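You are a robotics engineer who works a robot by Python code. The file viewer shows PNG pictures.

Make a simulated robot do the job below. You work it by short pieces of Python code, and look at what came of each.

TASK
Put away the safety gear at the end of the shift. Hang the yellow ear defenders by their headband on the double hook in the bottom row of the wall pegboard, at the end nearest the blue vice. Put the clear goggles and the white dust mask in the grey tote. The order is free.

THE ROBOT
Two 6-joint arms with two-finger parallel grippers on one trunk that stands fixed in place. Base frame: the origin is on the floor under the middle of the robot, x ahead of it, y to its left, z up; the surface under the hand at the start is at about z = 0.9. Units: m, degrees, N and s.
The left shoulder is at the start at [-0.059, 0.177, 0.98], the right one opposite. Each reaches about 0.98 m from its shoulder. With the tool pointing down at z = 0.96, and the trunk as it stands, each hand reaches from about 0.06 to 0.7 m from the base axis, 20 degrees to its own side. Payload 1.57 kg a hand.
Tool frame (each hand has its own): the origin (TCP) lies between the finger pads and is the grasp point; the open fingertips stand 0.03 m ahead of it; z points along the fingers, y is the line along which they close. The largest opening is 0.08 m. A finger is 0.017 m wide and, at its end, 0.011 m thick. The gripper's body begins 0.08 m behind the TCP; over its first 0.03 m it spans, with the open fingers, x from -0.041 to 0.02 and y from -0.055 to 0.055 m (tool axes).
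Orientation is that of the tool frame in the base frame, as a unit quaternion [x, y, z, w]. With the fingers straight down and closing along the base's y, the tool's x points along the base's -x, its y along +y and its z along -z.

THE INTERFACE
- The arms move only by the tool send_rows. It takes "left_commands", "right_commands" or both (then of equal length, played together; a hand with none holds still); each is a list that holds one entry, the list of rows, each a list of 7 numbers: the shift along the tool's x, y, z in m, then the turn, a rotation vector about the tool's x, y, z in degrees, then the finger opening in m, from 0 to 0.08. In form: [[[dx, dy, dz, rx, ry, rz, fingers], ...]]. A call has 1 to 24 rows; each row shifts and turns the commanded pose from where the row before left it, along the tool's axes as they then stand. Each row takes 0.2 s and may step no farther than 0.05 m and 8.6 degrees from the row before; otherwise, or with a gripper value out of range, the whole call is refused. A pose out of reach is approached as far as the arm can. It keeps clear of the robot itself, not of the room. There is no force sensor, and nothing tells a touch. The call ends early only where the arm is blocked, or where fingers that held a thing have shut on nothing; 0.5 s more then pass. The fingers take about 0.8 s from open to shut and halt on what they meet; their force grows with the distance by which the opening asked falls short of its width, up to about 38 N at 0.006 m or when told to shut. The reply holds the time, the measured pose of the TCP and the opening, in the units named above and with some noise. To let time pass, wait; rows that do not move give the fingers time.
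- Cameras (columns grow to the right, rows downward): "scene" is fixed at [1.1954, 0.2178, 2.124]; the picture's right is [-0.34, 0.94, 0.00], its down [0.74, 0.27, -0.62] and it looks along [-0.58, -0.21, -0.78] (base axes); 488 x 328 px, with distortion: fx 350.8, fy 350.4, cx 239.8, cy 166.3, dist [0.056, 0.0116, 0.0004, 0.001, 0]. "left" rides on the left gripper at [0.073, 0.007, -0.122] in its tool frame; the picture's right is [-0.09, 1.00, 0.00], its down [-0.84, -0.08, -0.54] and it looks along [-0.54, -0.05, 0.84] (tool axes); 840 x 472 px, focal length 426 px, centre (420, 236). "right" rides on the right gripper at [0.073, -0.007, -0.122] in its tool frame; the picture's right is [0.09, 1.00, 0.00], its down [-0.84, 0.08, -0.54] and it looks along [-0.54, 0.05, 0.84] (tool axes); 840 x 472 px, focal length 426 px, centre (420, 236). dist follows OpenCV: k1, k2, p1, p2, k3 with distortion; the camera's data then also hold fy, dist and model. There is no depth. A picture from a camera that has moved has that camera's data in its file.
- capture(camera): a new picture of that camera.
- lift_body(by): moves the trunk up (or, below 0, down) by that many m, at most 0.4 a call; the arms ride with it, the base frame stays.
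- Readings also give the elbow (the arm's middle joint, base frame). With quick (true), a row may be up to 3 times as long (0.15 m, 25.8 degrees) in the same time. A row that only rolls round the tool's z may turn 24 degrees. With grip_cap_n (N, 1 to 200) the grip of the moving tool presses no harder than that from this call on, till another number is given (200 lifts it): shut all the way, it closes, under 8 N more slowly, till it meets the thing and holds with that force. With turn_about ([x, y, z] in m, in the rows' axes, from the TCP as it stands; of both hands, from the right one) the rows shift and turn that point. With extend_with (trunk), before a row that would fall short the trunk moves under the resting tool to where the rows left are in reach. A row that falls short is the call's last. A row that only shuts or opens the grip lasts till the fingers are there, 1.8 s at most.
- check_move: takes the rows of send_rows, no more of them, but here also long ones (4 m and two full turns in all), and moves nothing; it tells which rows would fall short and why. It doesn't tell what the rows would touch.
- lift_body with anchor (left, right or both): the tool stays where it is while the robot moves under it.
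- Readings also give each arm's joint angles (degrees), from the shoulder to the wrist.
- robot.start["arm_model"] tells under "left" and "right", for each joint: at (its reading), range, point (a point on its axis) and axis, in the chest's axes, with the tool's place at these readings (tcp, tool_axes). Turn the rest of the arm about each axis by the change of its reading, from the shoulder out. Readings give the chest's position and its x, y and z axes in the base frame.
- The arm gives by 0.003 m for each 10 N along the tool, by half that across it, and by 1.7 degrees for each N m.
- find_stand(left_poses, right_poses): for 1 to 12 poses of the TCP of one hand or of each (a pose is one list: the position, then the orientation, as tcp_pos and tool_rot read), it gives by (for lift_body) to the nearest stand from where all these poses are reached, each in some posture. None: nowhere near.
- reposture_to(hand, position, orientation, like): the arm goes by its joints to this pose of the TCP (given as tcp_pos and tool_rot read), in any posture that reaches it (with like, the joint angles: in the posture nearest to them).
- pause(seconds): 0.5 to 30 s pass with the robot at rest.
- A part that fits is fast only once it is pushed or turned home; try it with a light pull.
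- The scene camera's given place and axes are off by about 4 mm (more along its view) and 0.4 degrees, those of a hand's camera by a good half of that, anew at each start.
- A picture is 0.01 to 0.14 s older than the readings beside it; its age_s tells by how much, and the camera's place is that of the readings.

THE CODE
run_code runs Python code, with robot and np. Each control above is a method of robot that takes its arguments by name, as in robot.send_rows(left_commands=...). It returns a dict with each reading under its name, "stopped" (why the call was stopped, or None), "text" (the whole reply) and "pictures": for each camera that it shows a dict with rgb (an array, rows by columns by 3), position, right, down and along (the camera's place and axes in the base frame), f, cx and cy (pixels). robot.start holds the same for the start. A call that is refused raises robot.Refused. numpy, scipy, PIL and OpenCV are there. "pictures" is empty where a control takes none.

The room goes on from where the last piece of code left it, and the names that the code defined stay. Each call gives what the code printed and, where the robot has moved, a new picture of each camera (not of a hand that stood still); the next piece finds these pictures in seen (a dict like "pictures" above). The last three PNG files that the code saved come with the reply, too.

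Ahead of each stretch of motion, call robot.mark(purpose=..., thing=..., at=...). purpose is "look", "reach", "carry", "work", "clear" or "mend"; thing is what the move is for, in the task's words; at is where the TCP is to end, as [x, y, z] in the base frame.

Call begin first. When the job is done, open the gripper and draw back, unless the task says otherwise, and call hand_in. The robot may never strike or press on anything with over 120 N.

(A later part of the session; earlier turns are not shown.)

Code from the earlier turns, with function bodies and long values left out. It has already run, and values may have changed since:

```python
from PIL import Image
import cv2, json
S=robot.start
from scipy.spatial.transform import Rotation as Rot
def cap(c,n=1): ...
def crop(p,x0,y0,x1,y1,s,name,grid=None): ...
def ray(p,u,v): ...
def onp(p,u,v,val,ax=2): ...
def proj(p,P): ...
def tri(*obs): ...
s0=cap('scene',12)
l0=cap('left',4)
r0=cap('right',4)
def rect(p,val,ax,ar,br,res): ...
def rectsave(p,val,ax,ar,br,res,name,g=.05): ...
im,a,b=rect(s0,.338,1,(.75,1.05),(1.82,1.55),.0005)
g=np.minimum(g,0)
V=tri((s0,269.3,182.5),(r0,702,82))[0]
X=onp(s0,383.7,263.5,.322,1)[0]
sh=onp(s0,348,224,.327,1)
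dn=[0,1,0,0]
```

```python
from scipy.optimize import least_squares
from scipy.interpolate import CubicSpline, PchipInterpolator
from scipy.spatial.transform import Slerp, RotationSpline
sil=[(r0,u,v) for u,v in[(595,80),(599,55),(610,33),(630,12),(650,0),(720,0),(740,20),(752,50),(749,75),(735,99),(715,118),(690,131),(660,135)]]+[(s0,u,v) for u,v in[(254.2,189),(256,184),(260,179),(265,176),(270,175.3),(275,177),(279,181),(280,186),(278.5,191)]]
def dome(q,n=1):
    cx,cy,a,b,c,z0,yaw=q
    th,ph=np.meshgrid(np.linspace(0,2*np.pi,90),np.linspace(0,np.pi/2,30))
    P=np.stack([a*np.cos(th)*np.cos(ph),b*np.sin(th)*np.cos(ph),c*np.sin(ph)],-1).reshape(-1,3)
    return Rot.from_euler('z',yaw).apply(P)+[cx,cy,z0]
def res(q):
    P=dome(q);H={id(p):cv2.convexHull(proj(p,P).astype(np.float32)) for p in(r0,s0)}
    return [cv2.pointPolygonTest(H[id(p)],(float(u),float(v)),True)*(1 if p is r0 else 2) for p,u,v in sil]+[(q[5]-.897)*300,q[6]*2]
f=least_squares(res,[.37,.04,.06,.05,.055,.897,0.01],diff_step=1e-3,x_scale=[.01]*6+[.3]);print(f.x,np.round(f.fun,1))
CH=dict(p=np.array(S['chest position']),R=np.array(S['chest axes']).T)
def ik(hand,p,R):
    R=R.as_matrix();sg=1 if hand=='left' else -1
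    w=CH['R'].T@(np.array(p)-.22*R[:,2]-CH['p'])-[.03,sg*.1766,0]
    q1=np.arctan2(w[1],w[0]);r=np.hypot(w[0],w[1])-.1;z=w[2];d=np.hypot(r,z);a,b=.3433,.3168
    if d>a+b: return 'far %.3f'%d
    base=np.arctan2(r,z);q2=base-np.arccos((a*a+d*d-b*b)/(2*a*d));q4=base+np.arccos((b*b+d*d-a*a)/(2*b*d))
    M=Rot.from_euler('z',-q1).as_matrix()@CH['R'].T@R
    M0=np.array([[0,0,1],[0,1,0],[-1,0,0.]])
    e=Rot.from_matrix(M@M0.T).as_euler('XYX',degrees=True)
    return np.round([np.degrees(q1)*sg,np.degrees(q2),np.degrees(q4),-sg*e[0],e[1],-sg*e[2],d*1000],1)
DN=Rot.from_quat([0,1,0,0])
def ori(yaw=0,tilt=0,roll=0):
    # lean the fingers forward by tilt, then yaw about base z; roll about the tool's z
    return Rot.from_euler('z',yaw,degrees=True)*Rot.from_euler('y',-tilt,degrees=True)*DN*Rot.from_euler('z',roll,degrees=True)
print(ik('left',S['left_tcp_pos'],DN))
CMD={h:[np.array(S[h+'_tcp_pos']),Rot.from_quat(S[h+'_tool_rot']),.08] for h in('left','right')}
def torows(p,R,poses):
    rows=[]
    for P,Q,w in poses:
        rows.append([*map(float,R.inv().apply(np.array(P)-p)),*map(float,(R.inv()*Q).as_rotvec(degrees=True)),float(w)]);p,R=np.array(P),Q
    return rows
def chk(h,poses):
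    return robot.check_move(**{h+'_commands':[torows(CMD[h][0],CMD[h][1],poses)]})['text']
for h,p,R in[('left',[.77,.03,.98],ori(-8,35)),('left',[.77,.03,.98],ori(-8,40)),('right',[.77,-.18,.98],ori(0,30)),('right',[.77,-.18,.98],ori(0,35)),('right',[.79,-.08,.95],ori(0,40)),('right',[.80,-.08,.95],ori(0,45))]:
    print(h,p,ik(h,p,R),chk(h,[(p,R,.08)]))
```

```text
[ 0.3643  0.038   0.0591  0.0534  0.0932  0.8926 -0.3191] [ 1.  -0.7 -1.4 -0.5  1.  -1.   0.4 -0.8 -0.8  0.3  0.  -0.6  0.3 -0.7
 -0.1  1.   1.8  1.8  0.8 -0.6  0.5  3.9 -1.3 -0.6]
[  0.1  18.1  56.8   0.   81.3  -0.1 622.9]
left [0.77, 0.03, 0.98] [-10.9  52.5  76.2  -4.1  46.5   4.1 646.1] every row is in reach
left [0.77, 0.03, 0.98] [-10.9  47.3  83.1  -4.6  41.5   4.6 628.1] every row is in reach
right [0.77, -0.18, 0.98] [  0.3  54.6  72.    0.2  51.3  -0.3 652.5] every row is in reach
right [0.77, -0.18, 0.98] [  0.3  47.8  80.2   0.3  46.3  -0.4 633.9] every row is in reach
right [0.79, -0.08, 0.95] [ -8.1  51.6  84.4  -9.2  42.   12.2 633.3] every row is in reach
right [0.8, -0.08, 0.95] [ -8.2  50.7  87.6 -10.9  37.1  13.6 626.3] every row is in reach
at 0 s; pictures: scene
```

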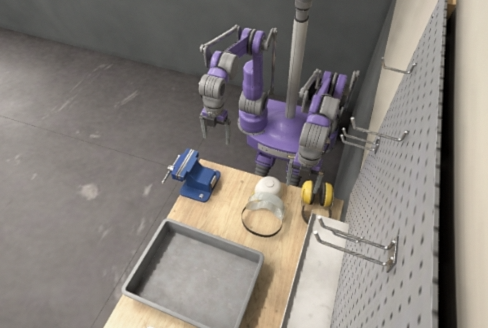

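```python
def plan(h,wps,v=.04,w=7.,nmin=3):
    P=[CMD[h][0]]+[np.array(x[0],float) for x in wps];Rs=[CMD[h][1]]+[x[1] for x in wps];W=[CMD[h][2]]+[x[2] for x in wps]
    d=[max(np.linalg.norm(P[i+1]-P[i])/v,np.degrees((Rs[i].inv()*Rs[i+1]).magnitude())/w,1e-3) for i in range(len(wps))]
    t=np.r_[0,np.cumsum(d)]
    sp=PchipInterpolator(t,np.array(P));RR=Rot.concatenate(Rs)
    rv=np.array([(Rs[0].inv()*r).as_rotvec() for r in Rs]);sr=PchipInterpolator(t,rv)
    n=max(nmin,int(np.ceil(t[-1])))
    while True:
        k=np.arange(n)+.5;vel=np.minimum(1,np.minimum(k,n-k)/2+.15);s=np.cumsum(vel)/vel.sum()*t[-1];s[-1]=t[-1]
        poses=[(sp(x),Rs[0]*Rot.from_rotvec(sr(x)),float(np.interp(x,t,W))) for x in s]
        r=np.array(torows(P[0],Rs[0],poses))
        if np.linalg.norm(r[:,:3],axis=1).max()<=min(.049,v*1.15) and np.linalg.norm(r[:,3:6],axis=1).max()<=min(8.5,w*1.15): return poses
        n+=1
def show(h,poses):
    for p,R,w in poses: print(p,round(w,3),ik(h,p,R))
LAST=S
def run(h,poses,**kw):
    global LAST
    for i in range(0,len(poses),24):
        ps=poses[i:i+24]
        r=robot.send_rows(**{h+'_commands':[torows(CMD[h][0],CMD[h][1],ps)]},**kw);LAST=r
        CMD[h]=[np.array(ps[-1][0]),ps[-1][1],ps[-1][2]]
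        CH['p']=np.array(r['chest position']);CH['R']=np.array(r['chest axes']).T
        print('t',r['t'],'stopped',r['stopped'],'pos',r[h+'_tcp_pos'],'err',np.array(r[h+'_tcp_pos'])-CMD[h][0],'rot err',(Rot.from_quat(r[h+'_tool_rot'])*CMD[h][1].inv()).as_rotvec(degrees=True).round(2),'w',r[h+'_width'],r[h+'_joint angles'])
        if r['stopped']: print(r['text']);break
    return r
Rm=ori(22,30);zt=Rm.apply([0,0,1])
pre=np.array([.3644,.0425,.957])-zt*(.03+.055)
ps=plan('right',[(pre-zt*.05+[0,-.015,0],Rm,.07),(pre,Rm,.06)])
show('right',ps);print(chk('right',ps))
robot.mark(purpose='reach',thing='white dust mask',at=[float(x) for x in pre+zt*.055])
r=run('right',ps)
r1=cap('right',4)
```

```text
[ 0.368  -0.1638  1.1774] 0.079 [ -1.8  -6.7  64.9   0.3  78.3  -0.5 535.4]
[ 0.3458 -0.1341  1.1684] 0.078 [ -6.4 -14.6  66.9   0.4  71.9  -0.7 500.4]
[ 0.3276 -0.1038  1.1558] 0.077 [-11.9 -21.3  69.1  -0.4  65.7   0.2 465.6]
[ 0.3152 -0.0762  1.1409] 0.075 [-17.5 -25.9  71.9  -2.2  60.6   2.3 434.3]
[ 0.3076 -0.0513  1.124 ] 0.074 [-22.7 -28.8  75.3  -4.8  56.8   5.1 406.5]
[ 0.3035 -0.0288  1.1056] 0.072 [-27.3 -29.9  79.4  -7.7  54.3   8.4 382.8]
[ 0.302  -0.0088  1.0861] 0.071 [-31.1 -29.4  83.8 -10.4  53.3  11.9 363.8]
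[0.3037 0.0088 1.0652] 0.068 [-33.9 -27.3  88.7 -12.4  53.6  15.1 350.2]
[0.3174 0.0216 1.0417] 0.062 [-34.1 -23.2  94.4 -12.6  53.6  15.4 342.3]
[0.325  0.0266 1.0306] 0.06 [-33.9 -21.1  97.1 -12.4  53.6  15.1 339.7]
every row is in reach
t 2.6 stopped None pos [0.3252, 0.0295, 1.031] err [0.0002 0.0029 0.0004] rot err [-0.08 -0.35 -0.09] w 0.0588 [-34.2, -20.9, 0.0, 97.3, -13.0, 53.5, 15.7]
at 3 s; pictures: scene, right
```

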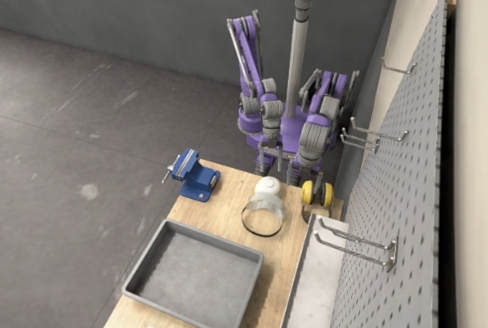

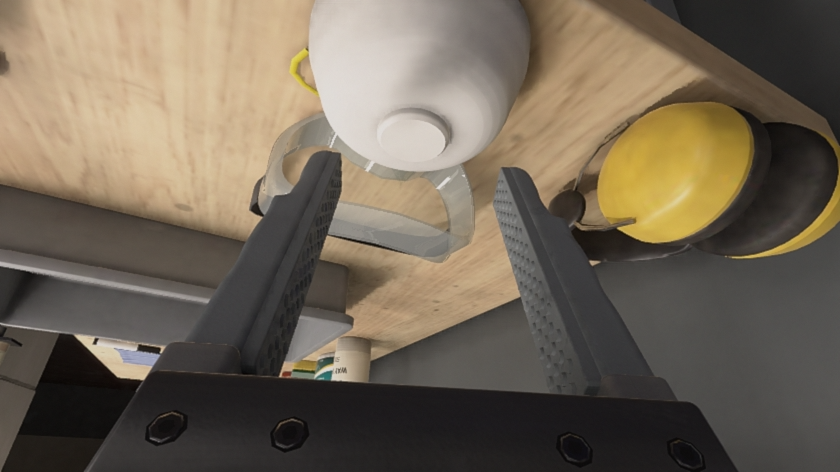

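```python
crop(r1,290,60,560,240,4,'a.png',20)
crop(r1,230,90,500,280,4,'b.png',20)
crop(r1,520,70,840,290,3,'c.png',20)
print(tri((r1,412,137),(r0,702,82),(s0,269.3,182.5)),tri((r1,412,137),(r0,702,82)))
print({k:v for k,v in r1.items() if k!='rgb'})
def meas(h,n=6):
    rs=[robot.capture(camera=h) for i in range(n)]
    return rs[-1]
q=meas('right',1);print(q['text'])
```

```text
(array([0.3643, 0.0417, 0.959 ]), [0.0014, 0.0009, 0.0006]) (array([0.3639, 0.0408, 0.96  ]), [0.0011, 0.0011])
{'position': array([ 0.2126, -0.0236,  1.0975]), 'right': array([-0.445 ,  0.8944, -0.0466]), 'down': array([0.39  , 0.2404, 0.8889]), 'along': array([ 0.8061,  0.3773, -0.4558]), 'f': 425.5, 'cx': 420.0, 'cy': 236.0, 'age_s': 0.025}
taken
at 3 s; pictures: a.png, b.png, c.png
```

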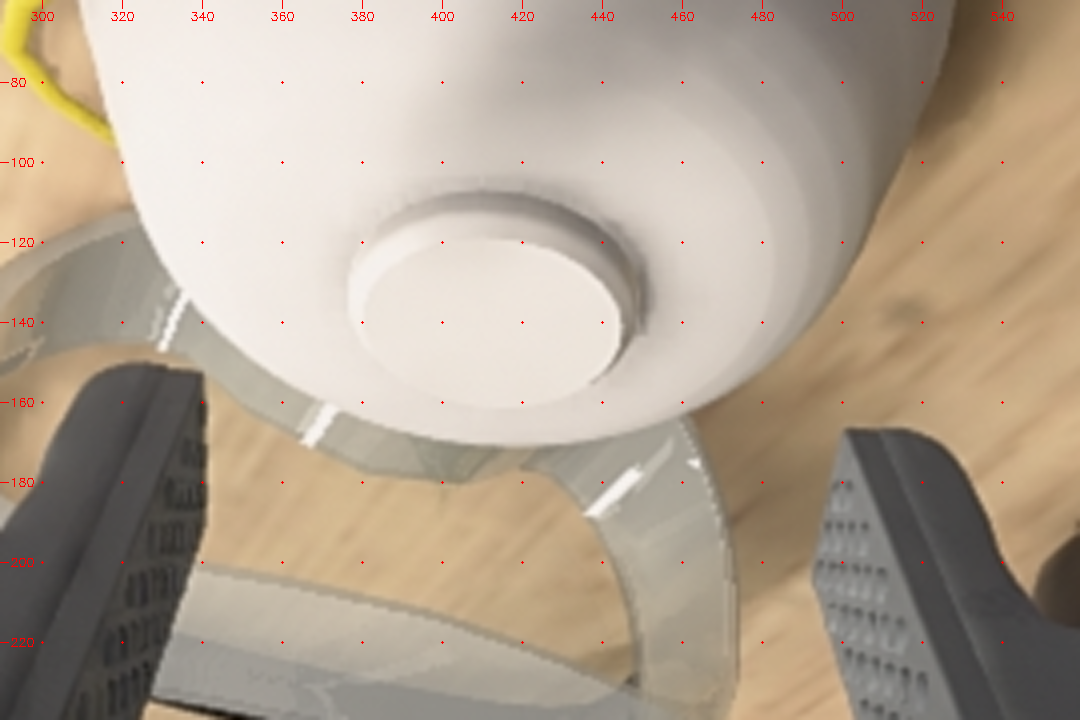

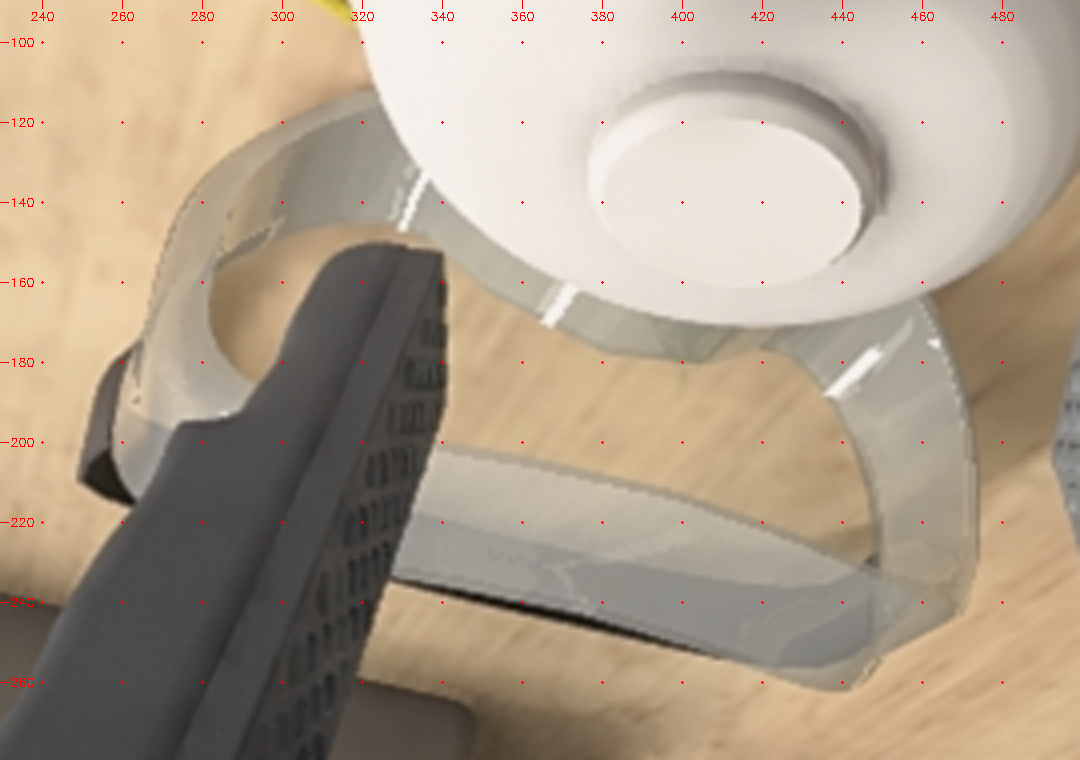

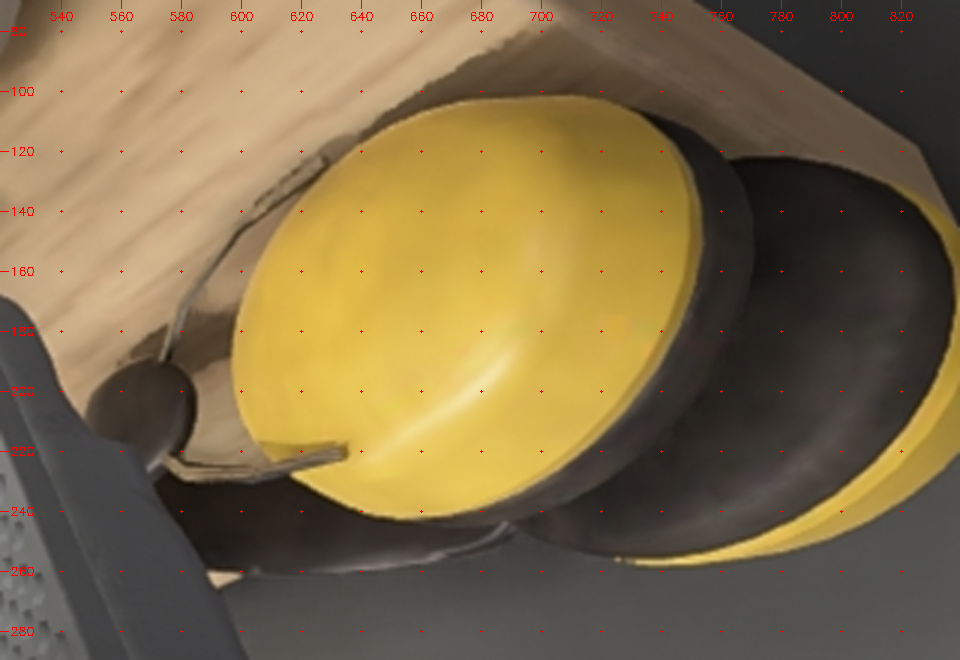

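```python
def tool(h,r=None):
    r=r or LAST;return np.array(r[h+'_tcp_pos']),Rot.from_quat(r[h+'_tool_rot'])
def intool(p,T):
    q=dict(p);q['position']=T[1].inv().apply(p['position']-T[0])
    for k in('right','down','along'): q[k]=T[1].inv().apply(p[k])
    return q
rt=intool(r1,tool('right'));print(rt['position'])
for uv,y in[((340,152),-.0295),((341,190),-.0295),((501,167),.0295),((493,203),.0295)]: print(onp(rt,*uv,y,1))
V=tri((r1,412.5,140),(r0,702,82),(s0,269.3,182.7));print(V)
sil2=sil+[(r1,u,v) for u,v in[(315,0),(309,35),(311,60),(321,105),(337,133),(360,153),(390,167),(420,170.5),(460,163),(480,152),(500,132),(515,101),(526,62),(529,35),(521,0)]]
def dome(q):
    cx,cy,a,b,c,n,yaw,m=q
    th,ph=np.meshgrid(np.linspace(0,2*np.pi,120),np.linspace(0,np.pi/2-1e-6,40))
    rr=np.cos(ph)**(2/n);zz=np.sin(ph)**(2/m)
    P=np.stack([a*np.cos(th)*rr,b*np.sin(th)*rr,c*zz],-1).reshape(-1,3)
    return Rot.from_euler('z',yaw).apply(P)+[cx,cy,.896]
def res(q):
    P=dome(q);H={id(p):cv2.convexHull(proj(p,P).astype(np.float32)) for p in(r0,s0,r1)}
    return [cv2.pointPolygonTest(H[id(p)],(float(u),float(v)),True) for p,u,v in sil2]+[(q[4]-.059)*1000]
f=least_squares(res,[.365,.04,.06,.05,.059,2.5,-.2,2.5],diff_step=1e-3,x_scale=[.01]*5+[.3]*3);print(f.x,np.round(f.fun,1))
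q=f.x
for rr in(.018,.025,.03,.035,.038,.04,.045):
    g=lambda r:q[4]*(1-(r/q[3])**q[5])**(1/q[7])
    print(rr,.896+g(rr),np.degrees(np.arctan((g(rr)-g(rr+1e-4))/1e-4)))
```

```text
[ 0.0738 -0.0075 -0.1201]
[ 0.0171 -0.0295  0.0182]
[ 0.002  -0.0295  0.0194]
[0.0115 0.0295 0.0303]
[-0.0045  0.0295  0.0311]
(array([0.365 , 0.0421, 0.9593]), [0.0011, 0.0009, 0.0007])
[ 0.3648  0.0412  0.0593  0.0595  0.0588  5.3042 -0.3865  1.404 ] [ 1.1  0.4  0.1  0.8  1.7 -1.1  0.5 -0.9 -1.7 -0.8 -0.5 -0.5  0.3  0.
  0.2  0.3 -0.2 -0.6 -0.5 -0.1  1.3  3.7 -0.8 -1.5 -0.   0.2  0.2  0.7
  0.   0.4  0.3  0.2  0.3  1.6  0.2 -0.8 -0.  -0.2]
0.018 0.9547273158037708 1.2613323349565932
0.025 0.9543790605644675 5.168786736890323
0.03 0.9536883378967619 11.251982430882794
0.035 0.9522679137259862 21.296325489284225
0.038 0.9508630682556838 29.285196555029053
0.04 0.9496082882689834 35.21429441661716
0.045 0.9449316538436715 50.55272638157134
at 3 s; pictures: none, as the robot has not moved
```

```python
lt=intool(l0,tool('left',S));rt0=intool(r0,tool('right',S))
for uv,y in[((321,175),-.04),((328,210),-.04),((531,157),.04),((529,193),.04)]: print('L',onp(lt,*uv,y,1))
for uv,y in[((314,150),-.04),((315,188),-.04),((528,170),.04),((519,205),.04)]: print('R',onp(rt0,*uv,y,1))
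print('tcp from cam',r1['position']-Rm.apply(rt0['position']),CMD['right'][0],rt0['position'])
hd=np.array([np.cos(np.radians(22)),np.sin(np.radians(22)),0])
corner=np.array([.011,0,.030])
Vc=np.array([.365,.0418,.9593])
G=np.array([Vc[0],Vc[1],.954])-hd*.0015-Rm.apply(corner)+[0,-.001,0]
print(G)
ps=plan('right',[(G-zt*.008,Rm,.048)],v=.025)
robot.mark(purpose='reach',thing='white dust mask',at=[float(x) for x in G])
r=run('right',ps)
r2=cap('right',4);crop(r2,290,60,560,260,4,'a.png',20)
print(proj(r2,Vc))
```

```text
L [ 0.0033 -0.04    0.0385]
L [-0.012  -0.04    0.0364]
L [0.0124 0.04   0.0169]
L [-0.0017  0.04    0.0172]
R [ 0.0107 -0.04    0.0308]
R [-0.0046 -0.04    0.0296]
R [0.013 0.04  0.024]
R [-0.002   0.04    0.0244]
tcp from cam [0.3259 0.0286 1.0293] [0.325  0.0266 1.0306] [ 0.0738 -0.006  -0.1214]
[0.3585 0.0382 0.9855]
t 3.6 stopped None pos [0.3555, 0.0382, 0.993] err [0.0007 0.0015 0.0006] rot err [ 0.04 -0.22 -0.16] w 0.0481 [-32.2, -13.0, 0.0, 106.0, -11.5, 53.1, 13.3]
[417.8011 162.9845]
at 4 s; pictures: scene, right, a.png
```

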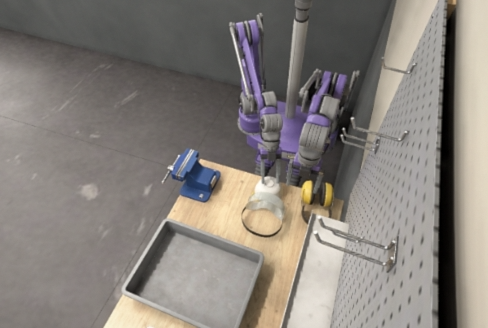

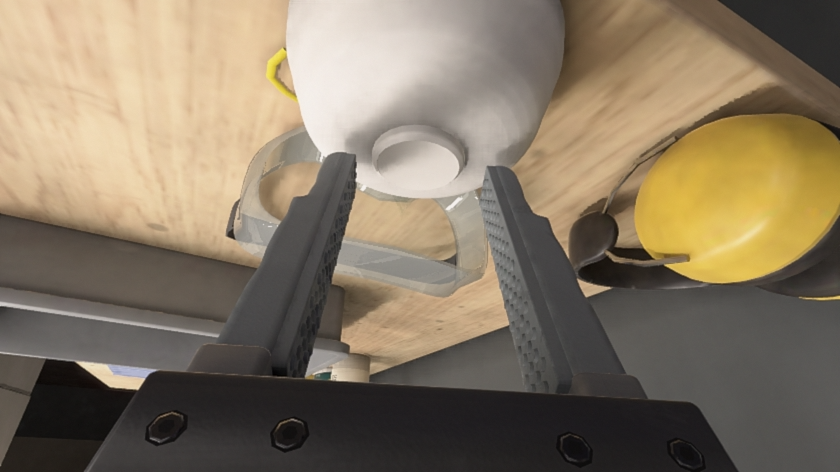

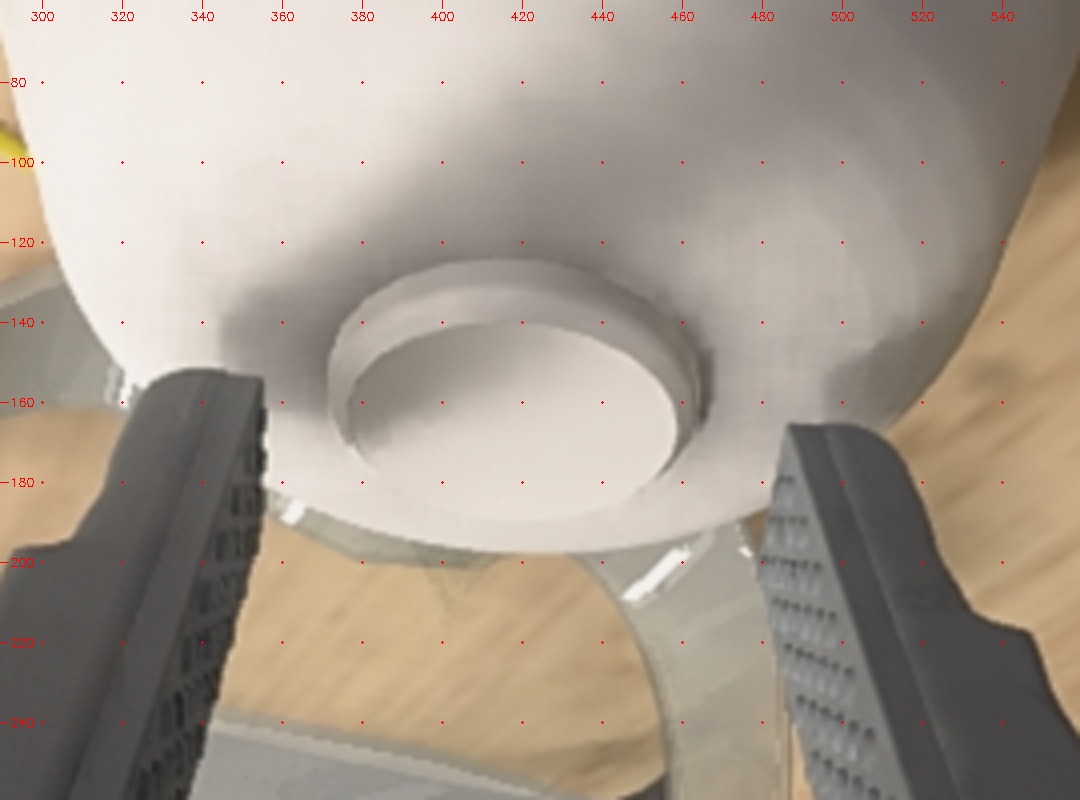

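```python
G=CMD['right'][0]+hd*.0025+[0,0,-.0066]+Rm.apply([0,-.001,0])
ps=plan('right',[(G,Rm,.042)],nmin=2)+[(G,Rm,.0)]
r=run('right',ps,grip_cap_n=15)
r3=cap('right',2);crop(r3,290,60,560,260,4,'a.png',20)
```

```text
t 5.4 stopped None pos [0.357, 0.0386, 0.9864] err [-0.0005  0.0019  0.0006] rot err [ 0.04 -0.22 -0.16] w 0.0327 [-31.8, -12.4, 0.0, 106.9, -11.1, 53.1, 12.8]
at 5 s; pictures: scene, right, a.png
```

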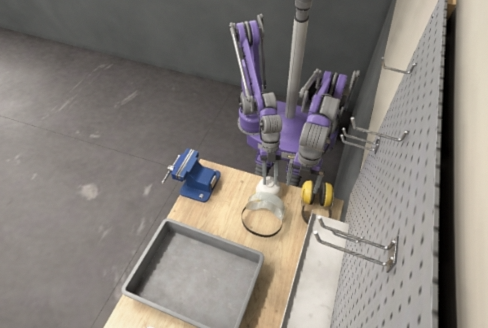

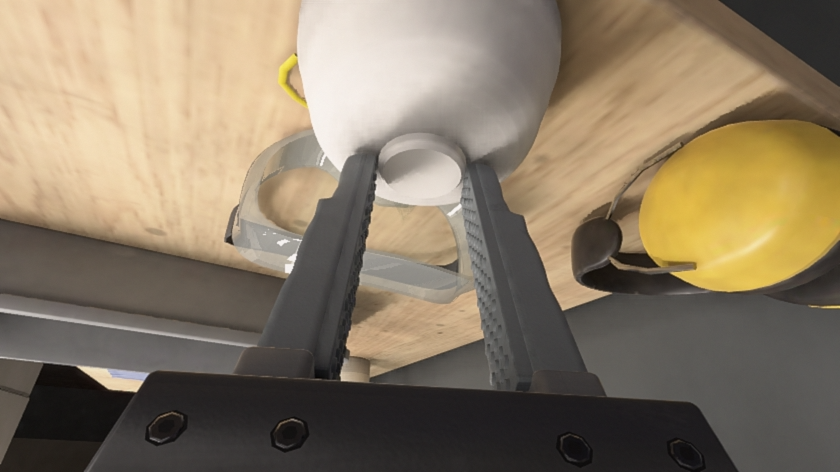

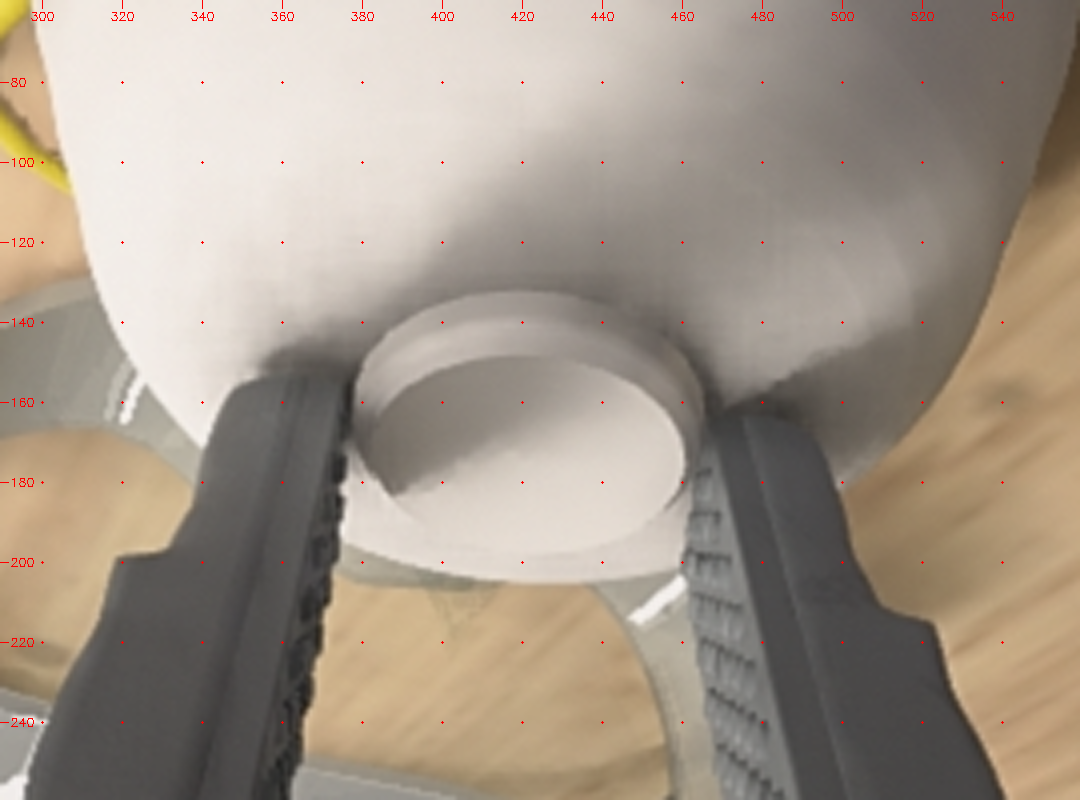

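```python
print([onp(s0,*uv,.972) for uv in[(166,219),(264,255),(122.5,290),(239,327)]])
print([onp(s0,*uv,.899) for uv in[(172,231.5),(256,265)]])
for p,R in[([.70,-.17,1.10],ori(2,39)),([.757,-.185,1.07],ori(0,40)),([.765,-.185,.99],ori(0,30))]: print(ik('right',p,R))
robot.mark(purpose='carry',thing='white dust mask',at=[.765,-.185,.99])
ps=plan('right',[(G+[-.008,-.002,.04],Rm,0),(G+[.005,-.025,.105],ori(20,30),0)],v=.025)
r=run('right',ps)
r4=cap('right',3);s1=cap('scene',8)
```

```text
[array([ 0.6669, -0.269 ,  0.972 ]), array([0.6776, 0.1181, 0.972 ]), array([ 0.9481, -0.2779,  0.972 ]), array([0.9246, 0.116 , 0.972 ])]
[array([ 0.6748, -0.2522,  0.899 ]), array([0.6914, 0.096 , 0.899 ])]
[ -0.2  28.1  75.6   1.7  42.3  -2.7 604.3]
[  0.8  41.2  71.7   0.9  41.3  -1.2 636.9]
[  0.7  52.9  71.8   0.6  51.3  -0.9 651.2]
t 7.1 stopped None pos [0.3629, 0.0131, 1.0911] err [0.0004 0.0014 0.0003] rot err [ 0.04  0.13 -0.2 ] w 0.0264 [-29.4, -18.2, 0.0, 86.3, -10.4, 53.1, 12.3]
at 7 s; pictures: scene, right
```

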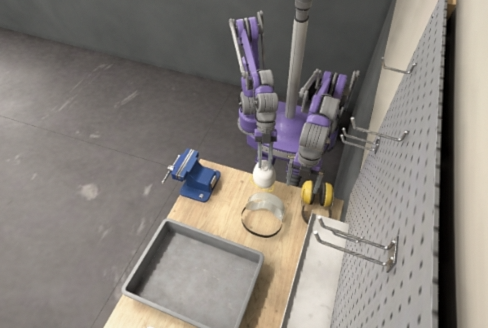

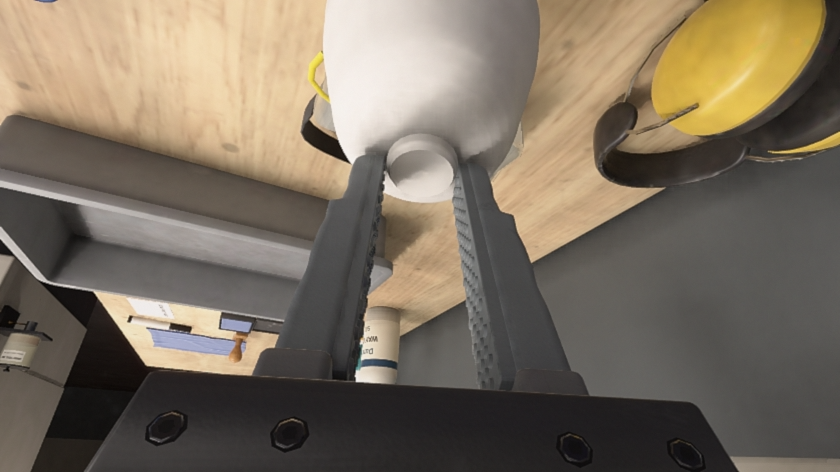

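```python
ps=plan('right',[([.55,-.09,1.115],ori(10,34),0),([.70,-.16,1.108],ori(2,39),0),([.757,-.176,1.07],ori(0,40),0),([.765,-.178,1.01],ori(0,32.5),0),([.765,-.178,.991],ori(0,30),0)],v=.033,w=4)
print(len(ps),chk('right',ps))
r=run('right',ps,grip_cap_n=9)
r5=cap('right',2);s2=cap('scene',8);crop(s2,110,160,350,328,5,'a.png',20)
```

```text
18 every row is in reach
t 11.2 stopped None pos [0.7624, -0.1776, 0.992] err [-0.0026  0.0004  0.001 ] rot err [ 0.25 -0.02 -0.05] w 0.0228 [0.1, 52.3, 0.0, 72.0, 0.1, 51.3, 0.2]
at 11 s; pictures: scene, right, a.png
```

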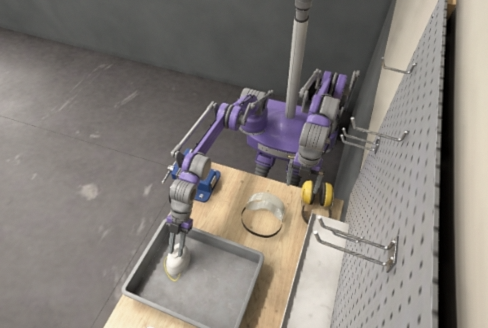

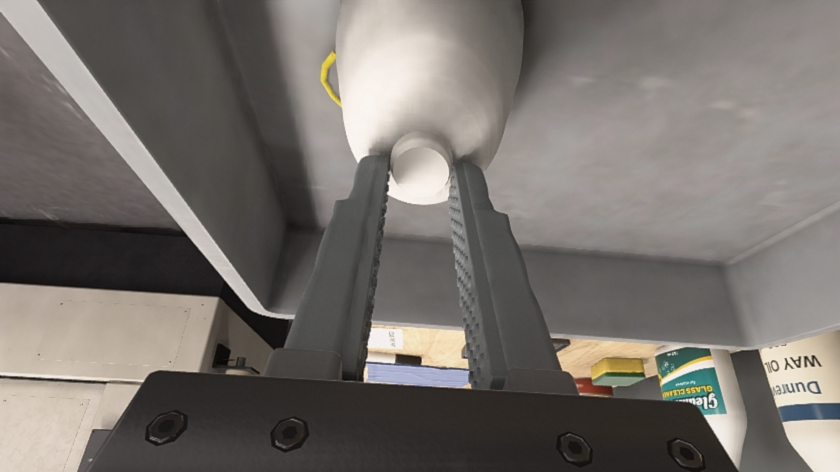

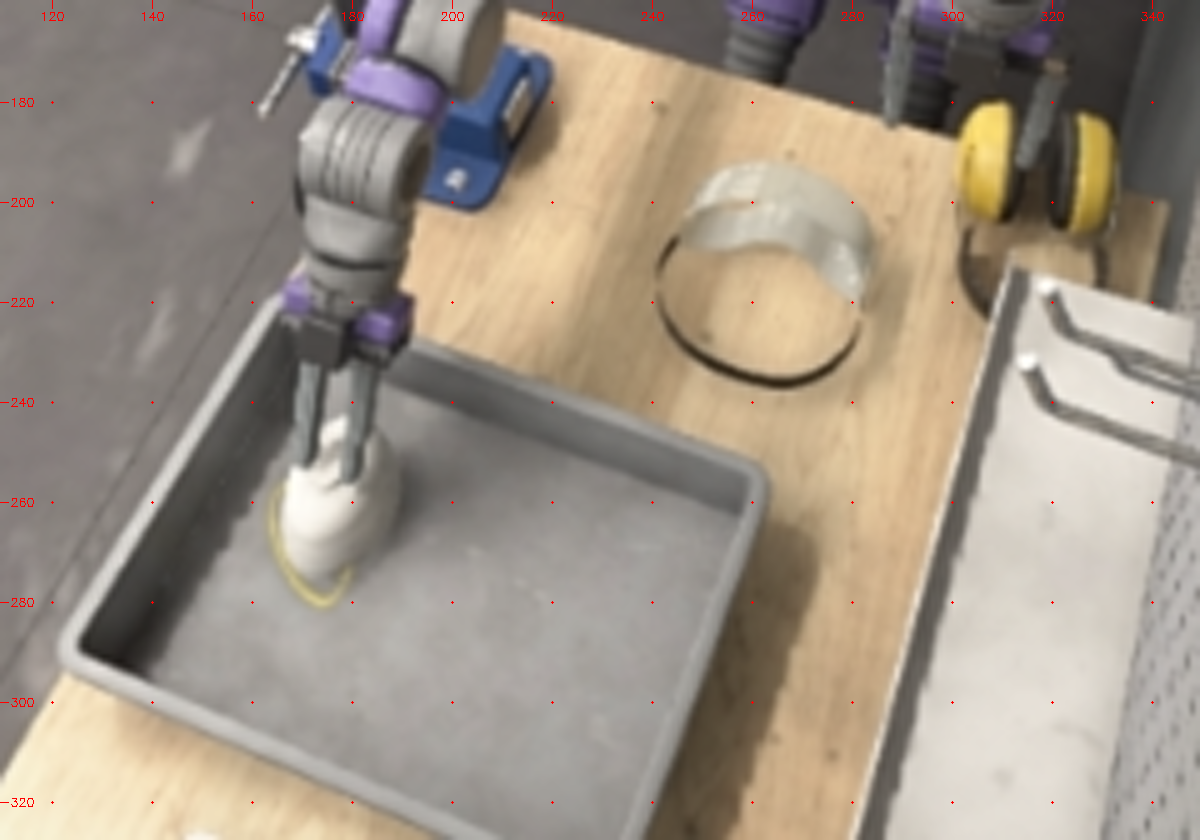

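```python
ims=[]
for z in(.955,):
  for p in(l0,r0,s2,r3):
    rectsave(p,z,2,(.17,-.05),(.62,.40),.0005,'t.png',.02);ims.append(np.array(Image.open('t.png')))
Image.fromarray(np.vstack([np.hstack(ims[:2]),np.hstack(ims[2:])])).save('a.png')
crop(r3,210,110,500,320,4,'b.png',20)
import os;os.remove('t.png')
```

```text
at 11 s; pictures: a.png, b.png
```

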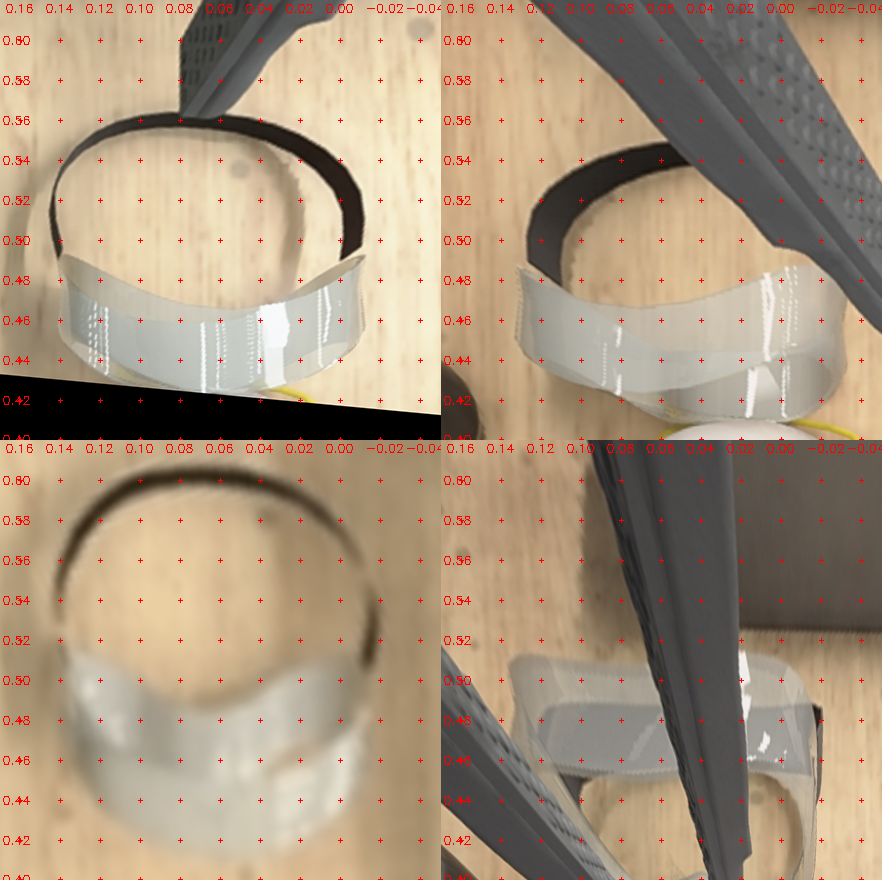

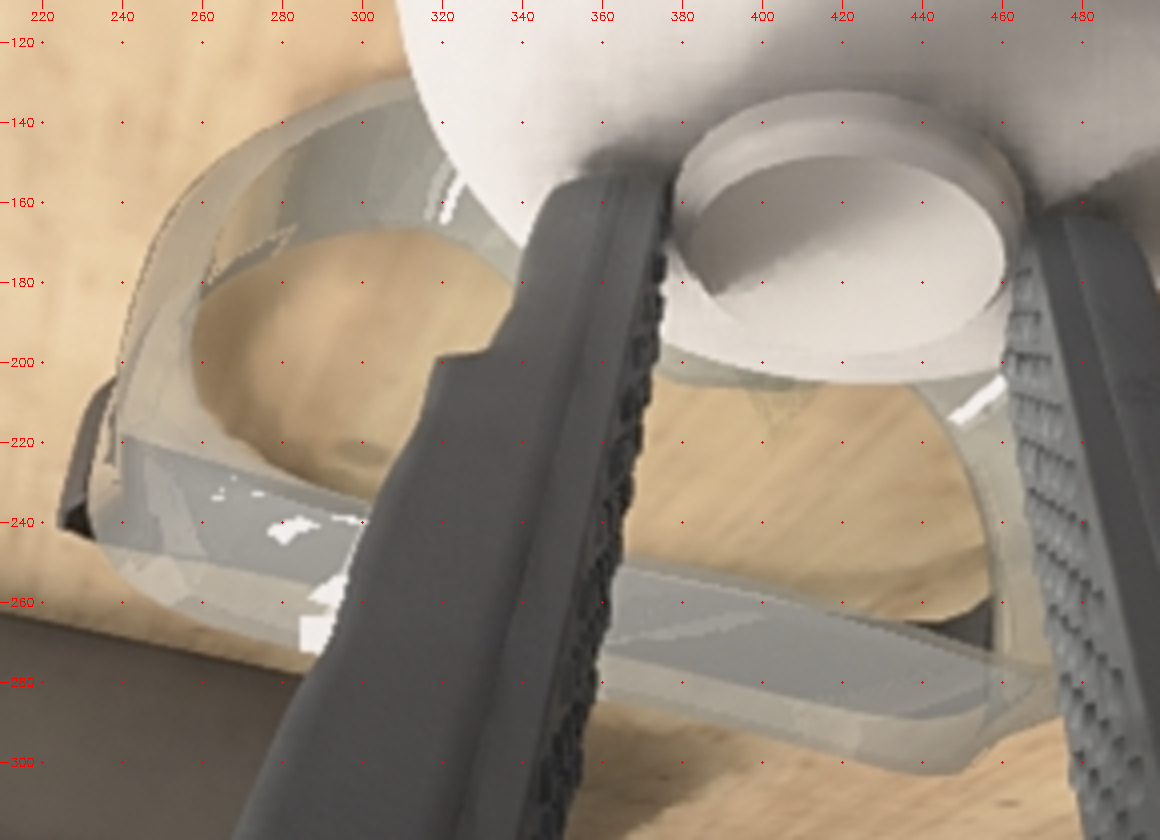

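```python
Rg=ori(90,40);zg=Rg.apply([0,0,1]);Gg=np.array([.4515,.060,.957])
ps=plan('right',[([.725,-.172,1.055],ori(3,34),.062),([.56,-.07,1.085],ori(55,40),.066),(Gg+[0,-.04,.062],Rg,.066)])
show('right',ps);print(chk('right',ps+[(Gg,Rg,.066)]))
robot.mark(purpose='clear',thing='white dust mask',at=[.725,-.172,1.055])
r=run('right',[(CMD['right'][0],CMD['right'][1],.055)])
ps=plan('right',[([.725,-.172,1.055],ori(3,34),.062),([.56,-.07,1.085],ori(55,40),.066),(Gg+[0,-.04,.062],Rg,.066)])
robot.mark(purpose='reach',thing='clear goggles',at=[float(x) for x in Gg])
r=run('right',ps)
r6=cap('right',4);s3=cap('scene',8);crop(s3,110,160,350,328,5,'a.png',20);crop(r6,260,0,620,300,3,'b.png',20)
print(proj(r6,[Gg,[.437,.065,.963],[.467,.065,.955]]))
```

```text
[ 0.7573 -0.1774  1.0064] 0.012 [  0.1  49.   72.8   0.3  50.4  -0.5 646. ]
[ 0.7398 -0.1749  1.0395] 0.039 [  0.1  42.   73.6   1.2  48.5  -2.2 635.3]
[ 0.7201 -0.1709  1.0569] 0.062 [  0.2  35.7  76.1   2.9  47.1  -5.  619.6]
[ 0.7001 -0.1641  1.0639] 0.063 [  0.3  30.4  79.1   6.1  46.4 -10.2 601.7]
[ 0.6799 -0.1544  1.0698] 0.063 [  0.6  26.   81.3  10.8  46.3 -17.9 584.8]
[ 0.6595 -0.1424  1.0747] 0.064 [  0.9  22.2  83.   16.6  47.  -27.2 569.6]
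[ 0.639  -0.1287  1.0786] 0.064 [  1.3  19.2  84.2  22.6  48.8 -37.2 556.7]
[ 0.6185 -0.1138  1.0815] 0.065 [  1.6  16.8  85.2  28.   51.6 -46.9 546.2]
[ 0.598  -0.0983  1.0836] 0.065 [  1.6  14.9  85.9  32.4  55.1 -55.7 537.6]
[ 0.5776 -0.0829  1.0847] 0.066 [  1.4  13.5  86.5  35.5  58.8 -63.1 530.5]
[ 0.5574 -0.0681  1.0849] 0.066 [  1.   12.1  87.1  37.5  62.4 -69.  523.9]
[ 0.5373 -0.0531  1.0811] 0.066 [  0.2  11.   88.3  38.8  65.7 -74.  515.8]
[ 0.5173 -0.0372  1.0719] 0.066 [ -0.9  10.3  90.3  39.6  69.  -78.5 505.9]
[ 0.4973 -0.0206  1.0586] 0.066 [ -2.3   9.9  92.9  40.   72.2 -82.5 494.8]
[ 0.4773 -0.0033  1.0425] 0.066 [ -4.   10.   95.9  40.   75.2 -86.2 483.6]
[0.4594 0.0128 1.0264] 0.066 [ -5.8  10.4  98.7  39.7  77.9 -89.2 473.9]
[0.4515 0.02   1.019 ] 0.066 [ -6.7  10.7 100.   39.5  79.  -90.4 469.9]
every row is in reach
t 12.0 stopped None pos [0.7624, -0.1776, 0.992] err [-0.0026  0.0004  0.001 ] rot err [ 0.25 -0.02 -0.05] w 0.0548 [0.1, 52.2, 0.0, 72.0, 0.1, 51.3, 0.2]
t 15.8 stopped None pos [0.4535, 0.0216, 1.0189] err [ 0.002   0.0016 -0.0001] rot err [-0.05 -0.26 -0.01] w 0.0647 [-6.8, 10.8, 0.0, 99.7, 39.4, 78.8, -90.4]
[[421.5545 123.2293]
 [450.6045 143.0101]
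 [388.4687 122.2494]]
at 16 s; pictures: scene, right, a.png, b.png
```

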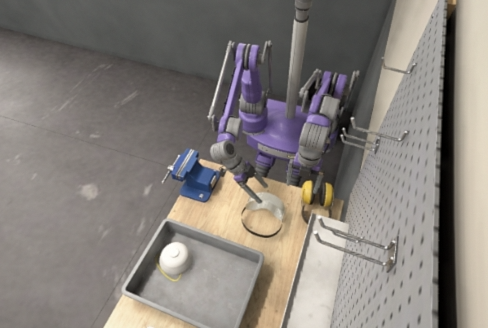

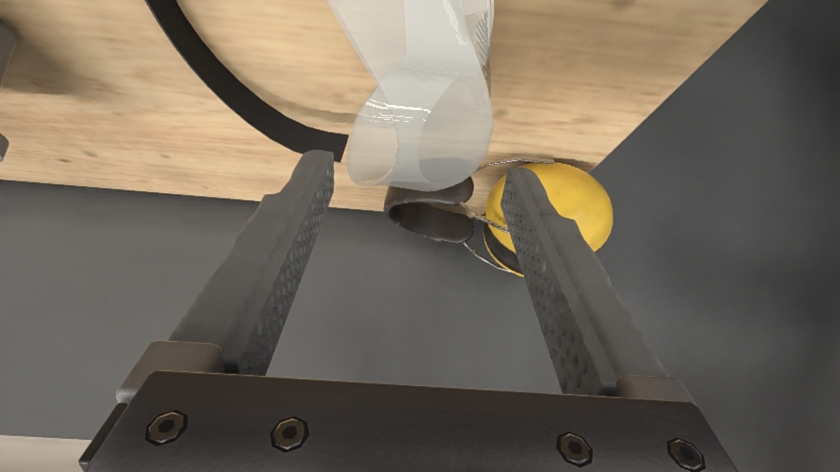

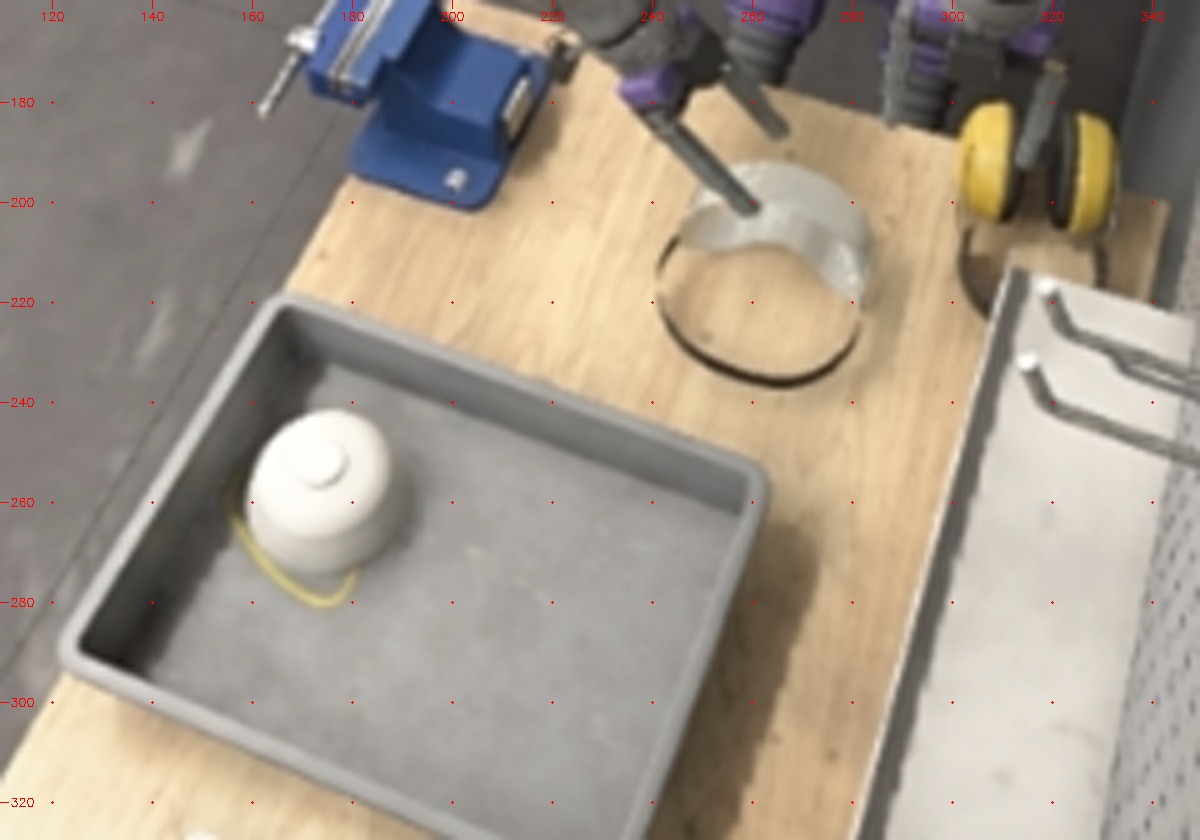

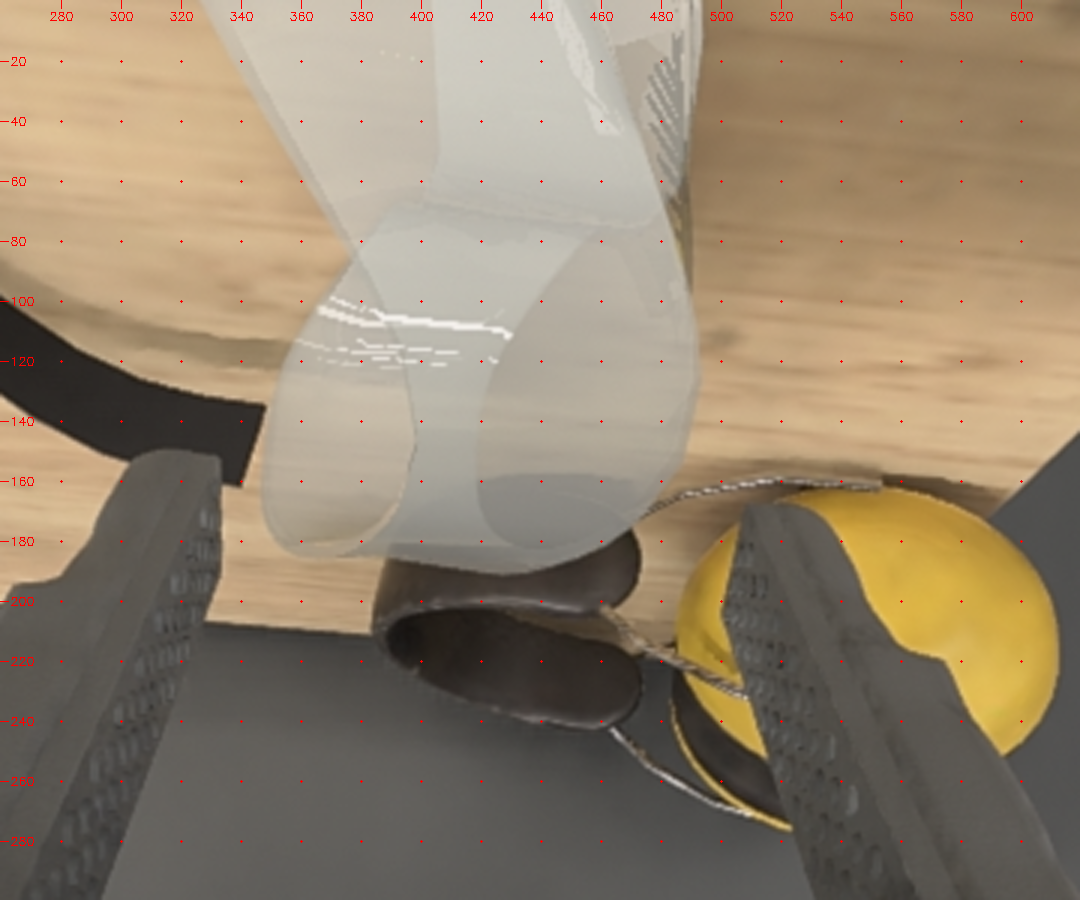

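```python
print([onp(r6,*uv,.955) for uv in[(395,120),(397,145),(378,80)]],[onp(r6,*uv,.962) for uv in[(492,120),(486,150),(482,80)]])
Gg=np.array([.4435,.059,.954])
ps=plan('right',[(Gg+[.001,-.022,.036],Rg,.076),(Gg,Rg,.076)],v=.025)+[(Gg,Rg,0)]
robot.mark(purpose='reach',thing='clear goggles',at=[float(x) for x in Gg])
r=run('right',ps,grip_cap_n=14)
r7=cap('right',3)
```

```text
[array([0.4639, 0.0626, 0.955 ]), array([0.4626, 0.0859, 0.955 ]), array([0.4712, 0.0345, 0.955 ])] [array([0.4221, 0.0445, 0.962 ]), array([0.419 , 0.0703, 0.962 ]), array([0.4317, 0.0193, 0.962 ])]
t 19.6 stopped None pos [0.4442, 0.0598, 0.9543] err [0.0007 0.0008 0.0003] rot err [-0.05 -0.26 -0.01] w 0.0498 [-11.4, 14.9, 0.0, 111.1, 38.6, 76.0, -86.9]
at 20 s; pictures: scene, right
```

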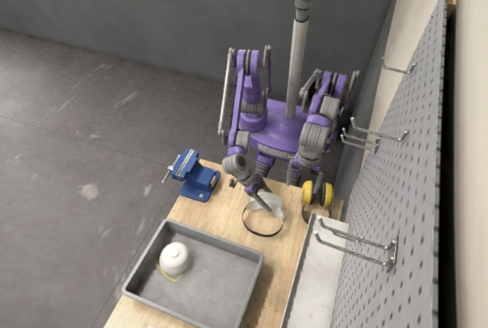

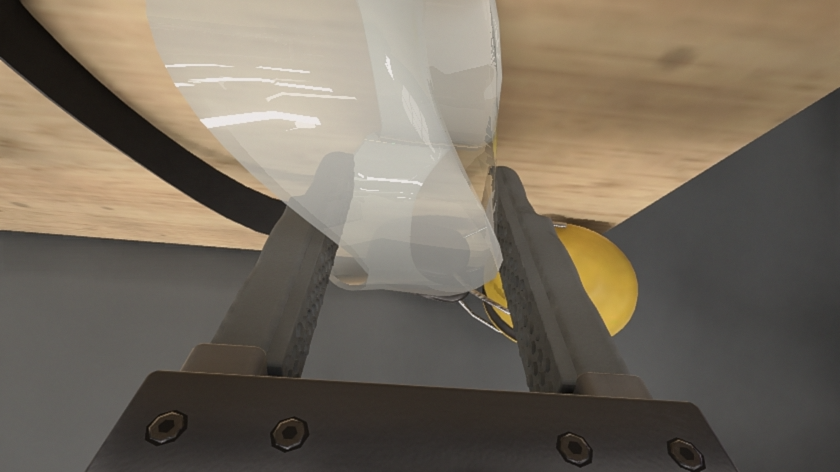

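```python
Pg=np.array([.782,.034,.960])
robot.mark(purpose='carry',thing='clear goggles',at=[float(x) for x in Pg])
ps=plan('right',[(Gg+[.003,-.002,.05],Rg,0),([.49,.04,1.07],ori(72,40),0)],v=.03,w=6)
r=run('right',ps)
r8=cap('right',3);s4=cap('scene',8);crop(s4,180,130,350,280,6,'a.png',20)
```

```text
t 21.6 stopped stopped in row 7 (right hand): the held thing left the tool; the commanded pose is now the measured one pos [0.4892, 0.0409, 1.0712] err [-0.0008  0.0009  0.0012] rot err [-0.16  0.1   0.2 ] w 0.041 [-10.3, 8.7, 0.0, 91.1, 36.8, 65.6, -73.1]
t: 21.6
left_tcp_pos: [0.4838, 0.1767, 1.1826]
left_tool_rot: [-0.001, 1.0, -0.001, -0.001]
left_width: 0.0802
left_joint angles: [0.0, 18.1, 0.0, 56.9, 0.0, 81.3, 0.0]
left_elbow: [0.094, 0.1753, 1.2871]
right_tcp_pos: [0.4892, 0.0409, 1.0712]
right_tool_rot: [-0.554, 0.76, 0.201, 0.275]
right_width: 0.041
right_joint angles: [-10.3, 8.7, 0.0, 91.1, 36.8, 65.6, -73.1]
right_elbow: [0.0413, -0.1656, 1.3096]
right joints allow a turn about the tool's z of: [240.0, -100.0]
trunk travel left (down, up): [-0.263, 0.064]
chest position: [-0.0876, -0.0003, 0.9843]
chest axes: [[0.9885, 0.0, -0.1513], [0.0, 1.0, 0.0], [0.1513, 0.0, 0.9885]]
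stopped in row 7 (right hand): the held thing left the tool; the commanded pose is now the measured one
at 22 s; pictures: scene, right, a.png
```

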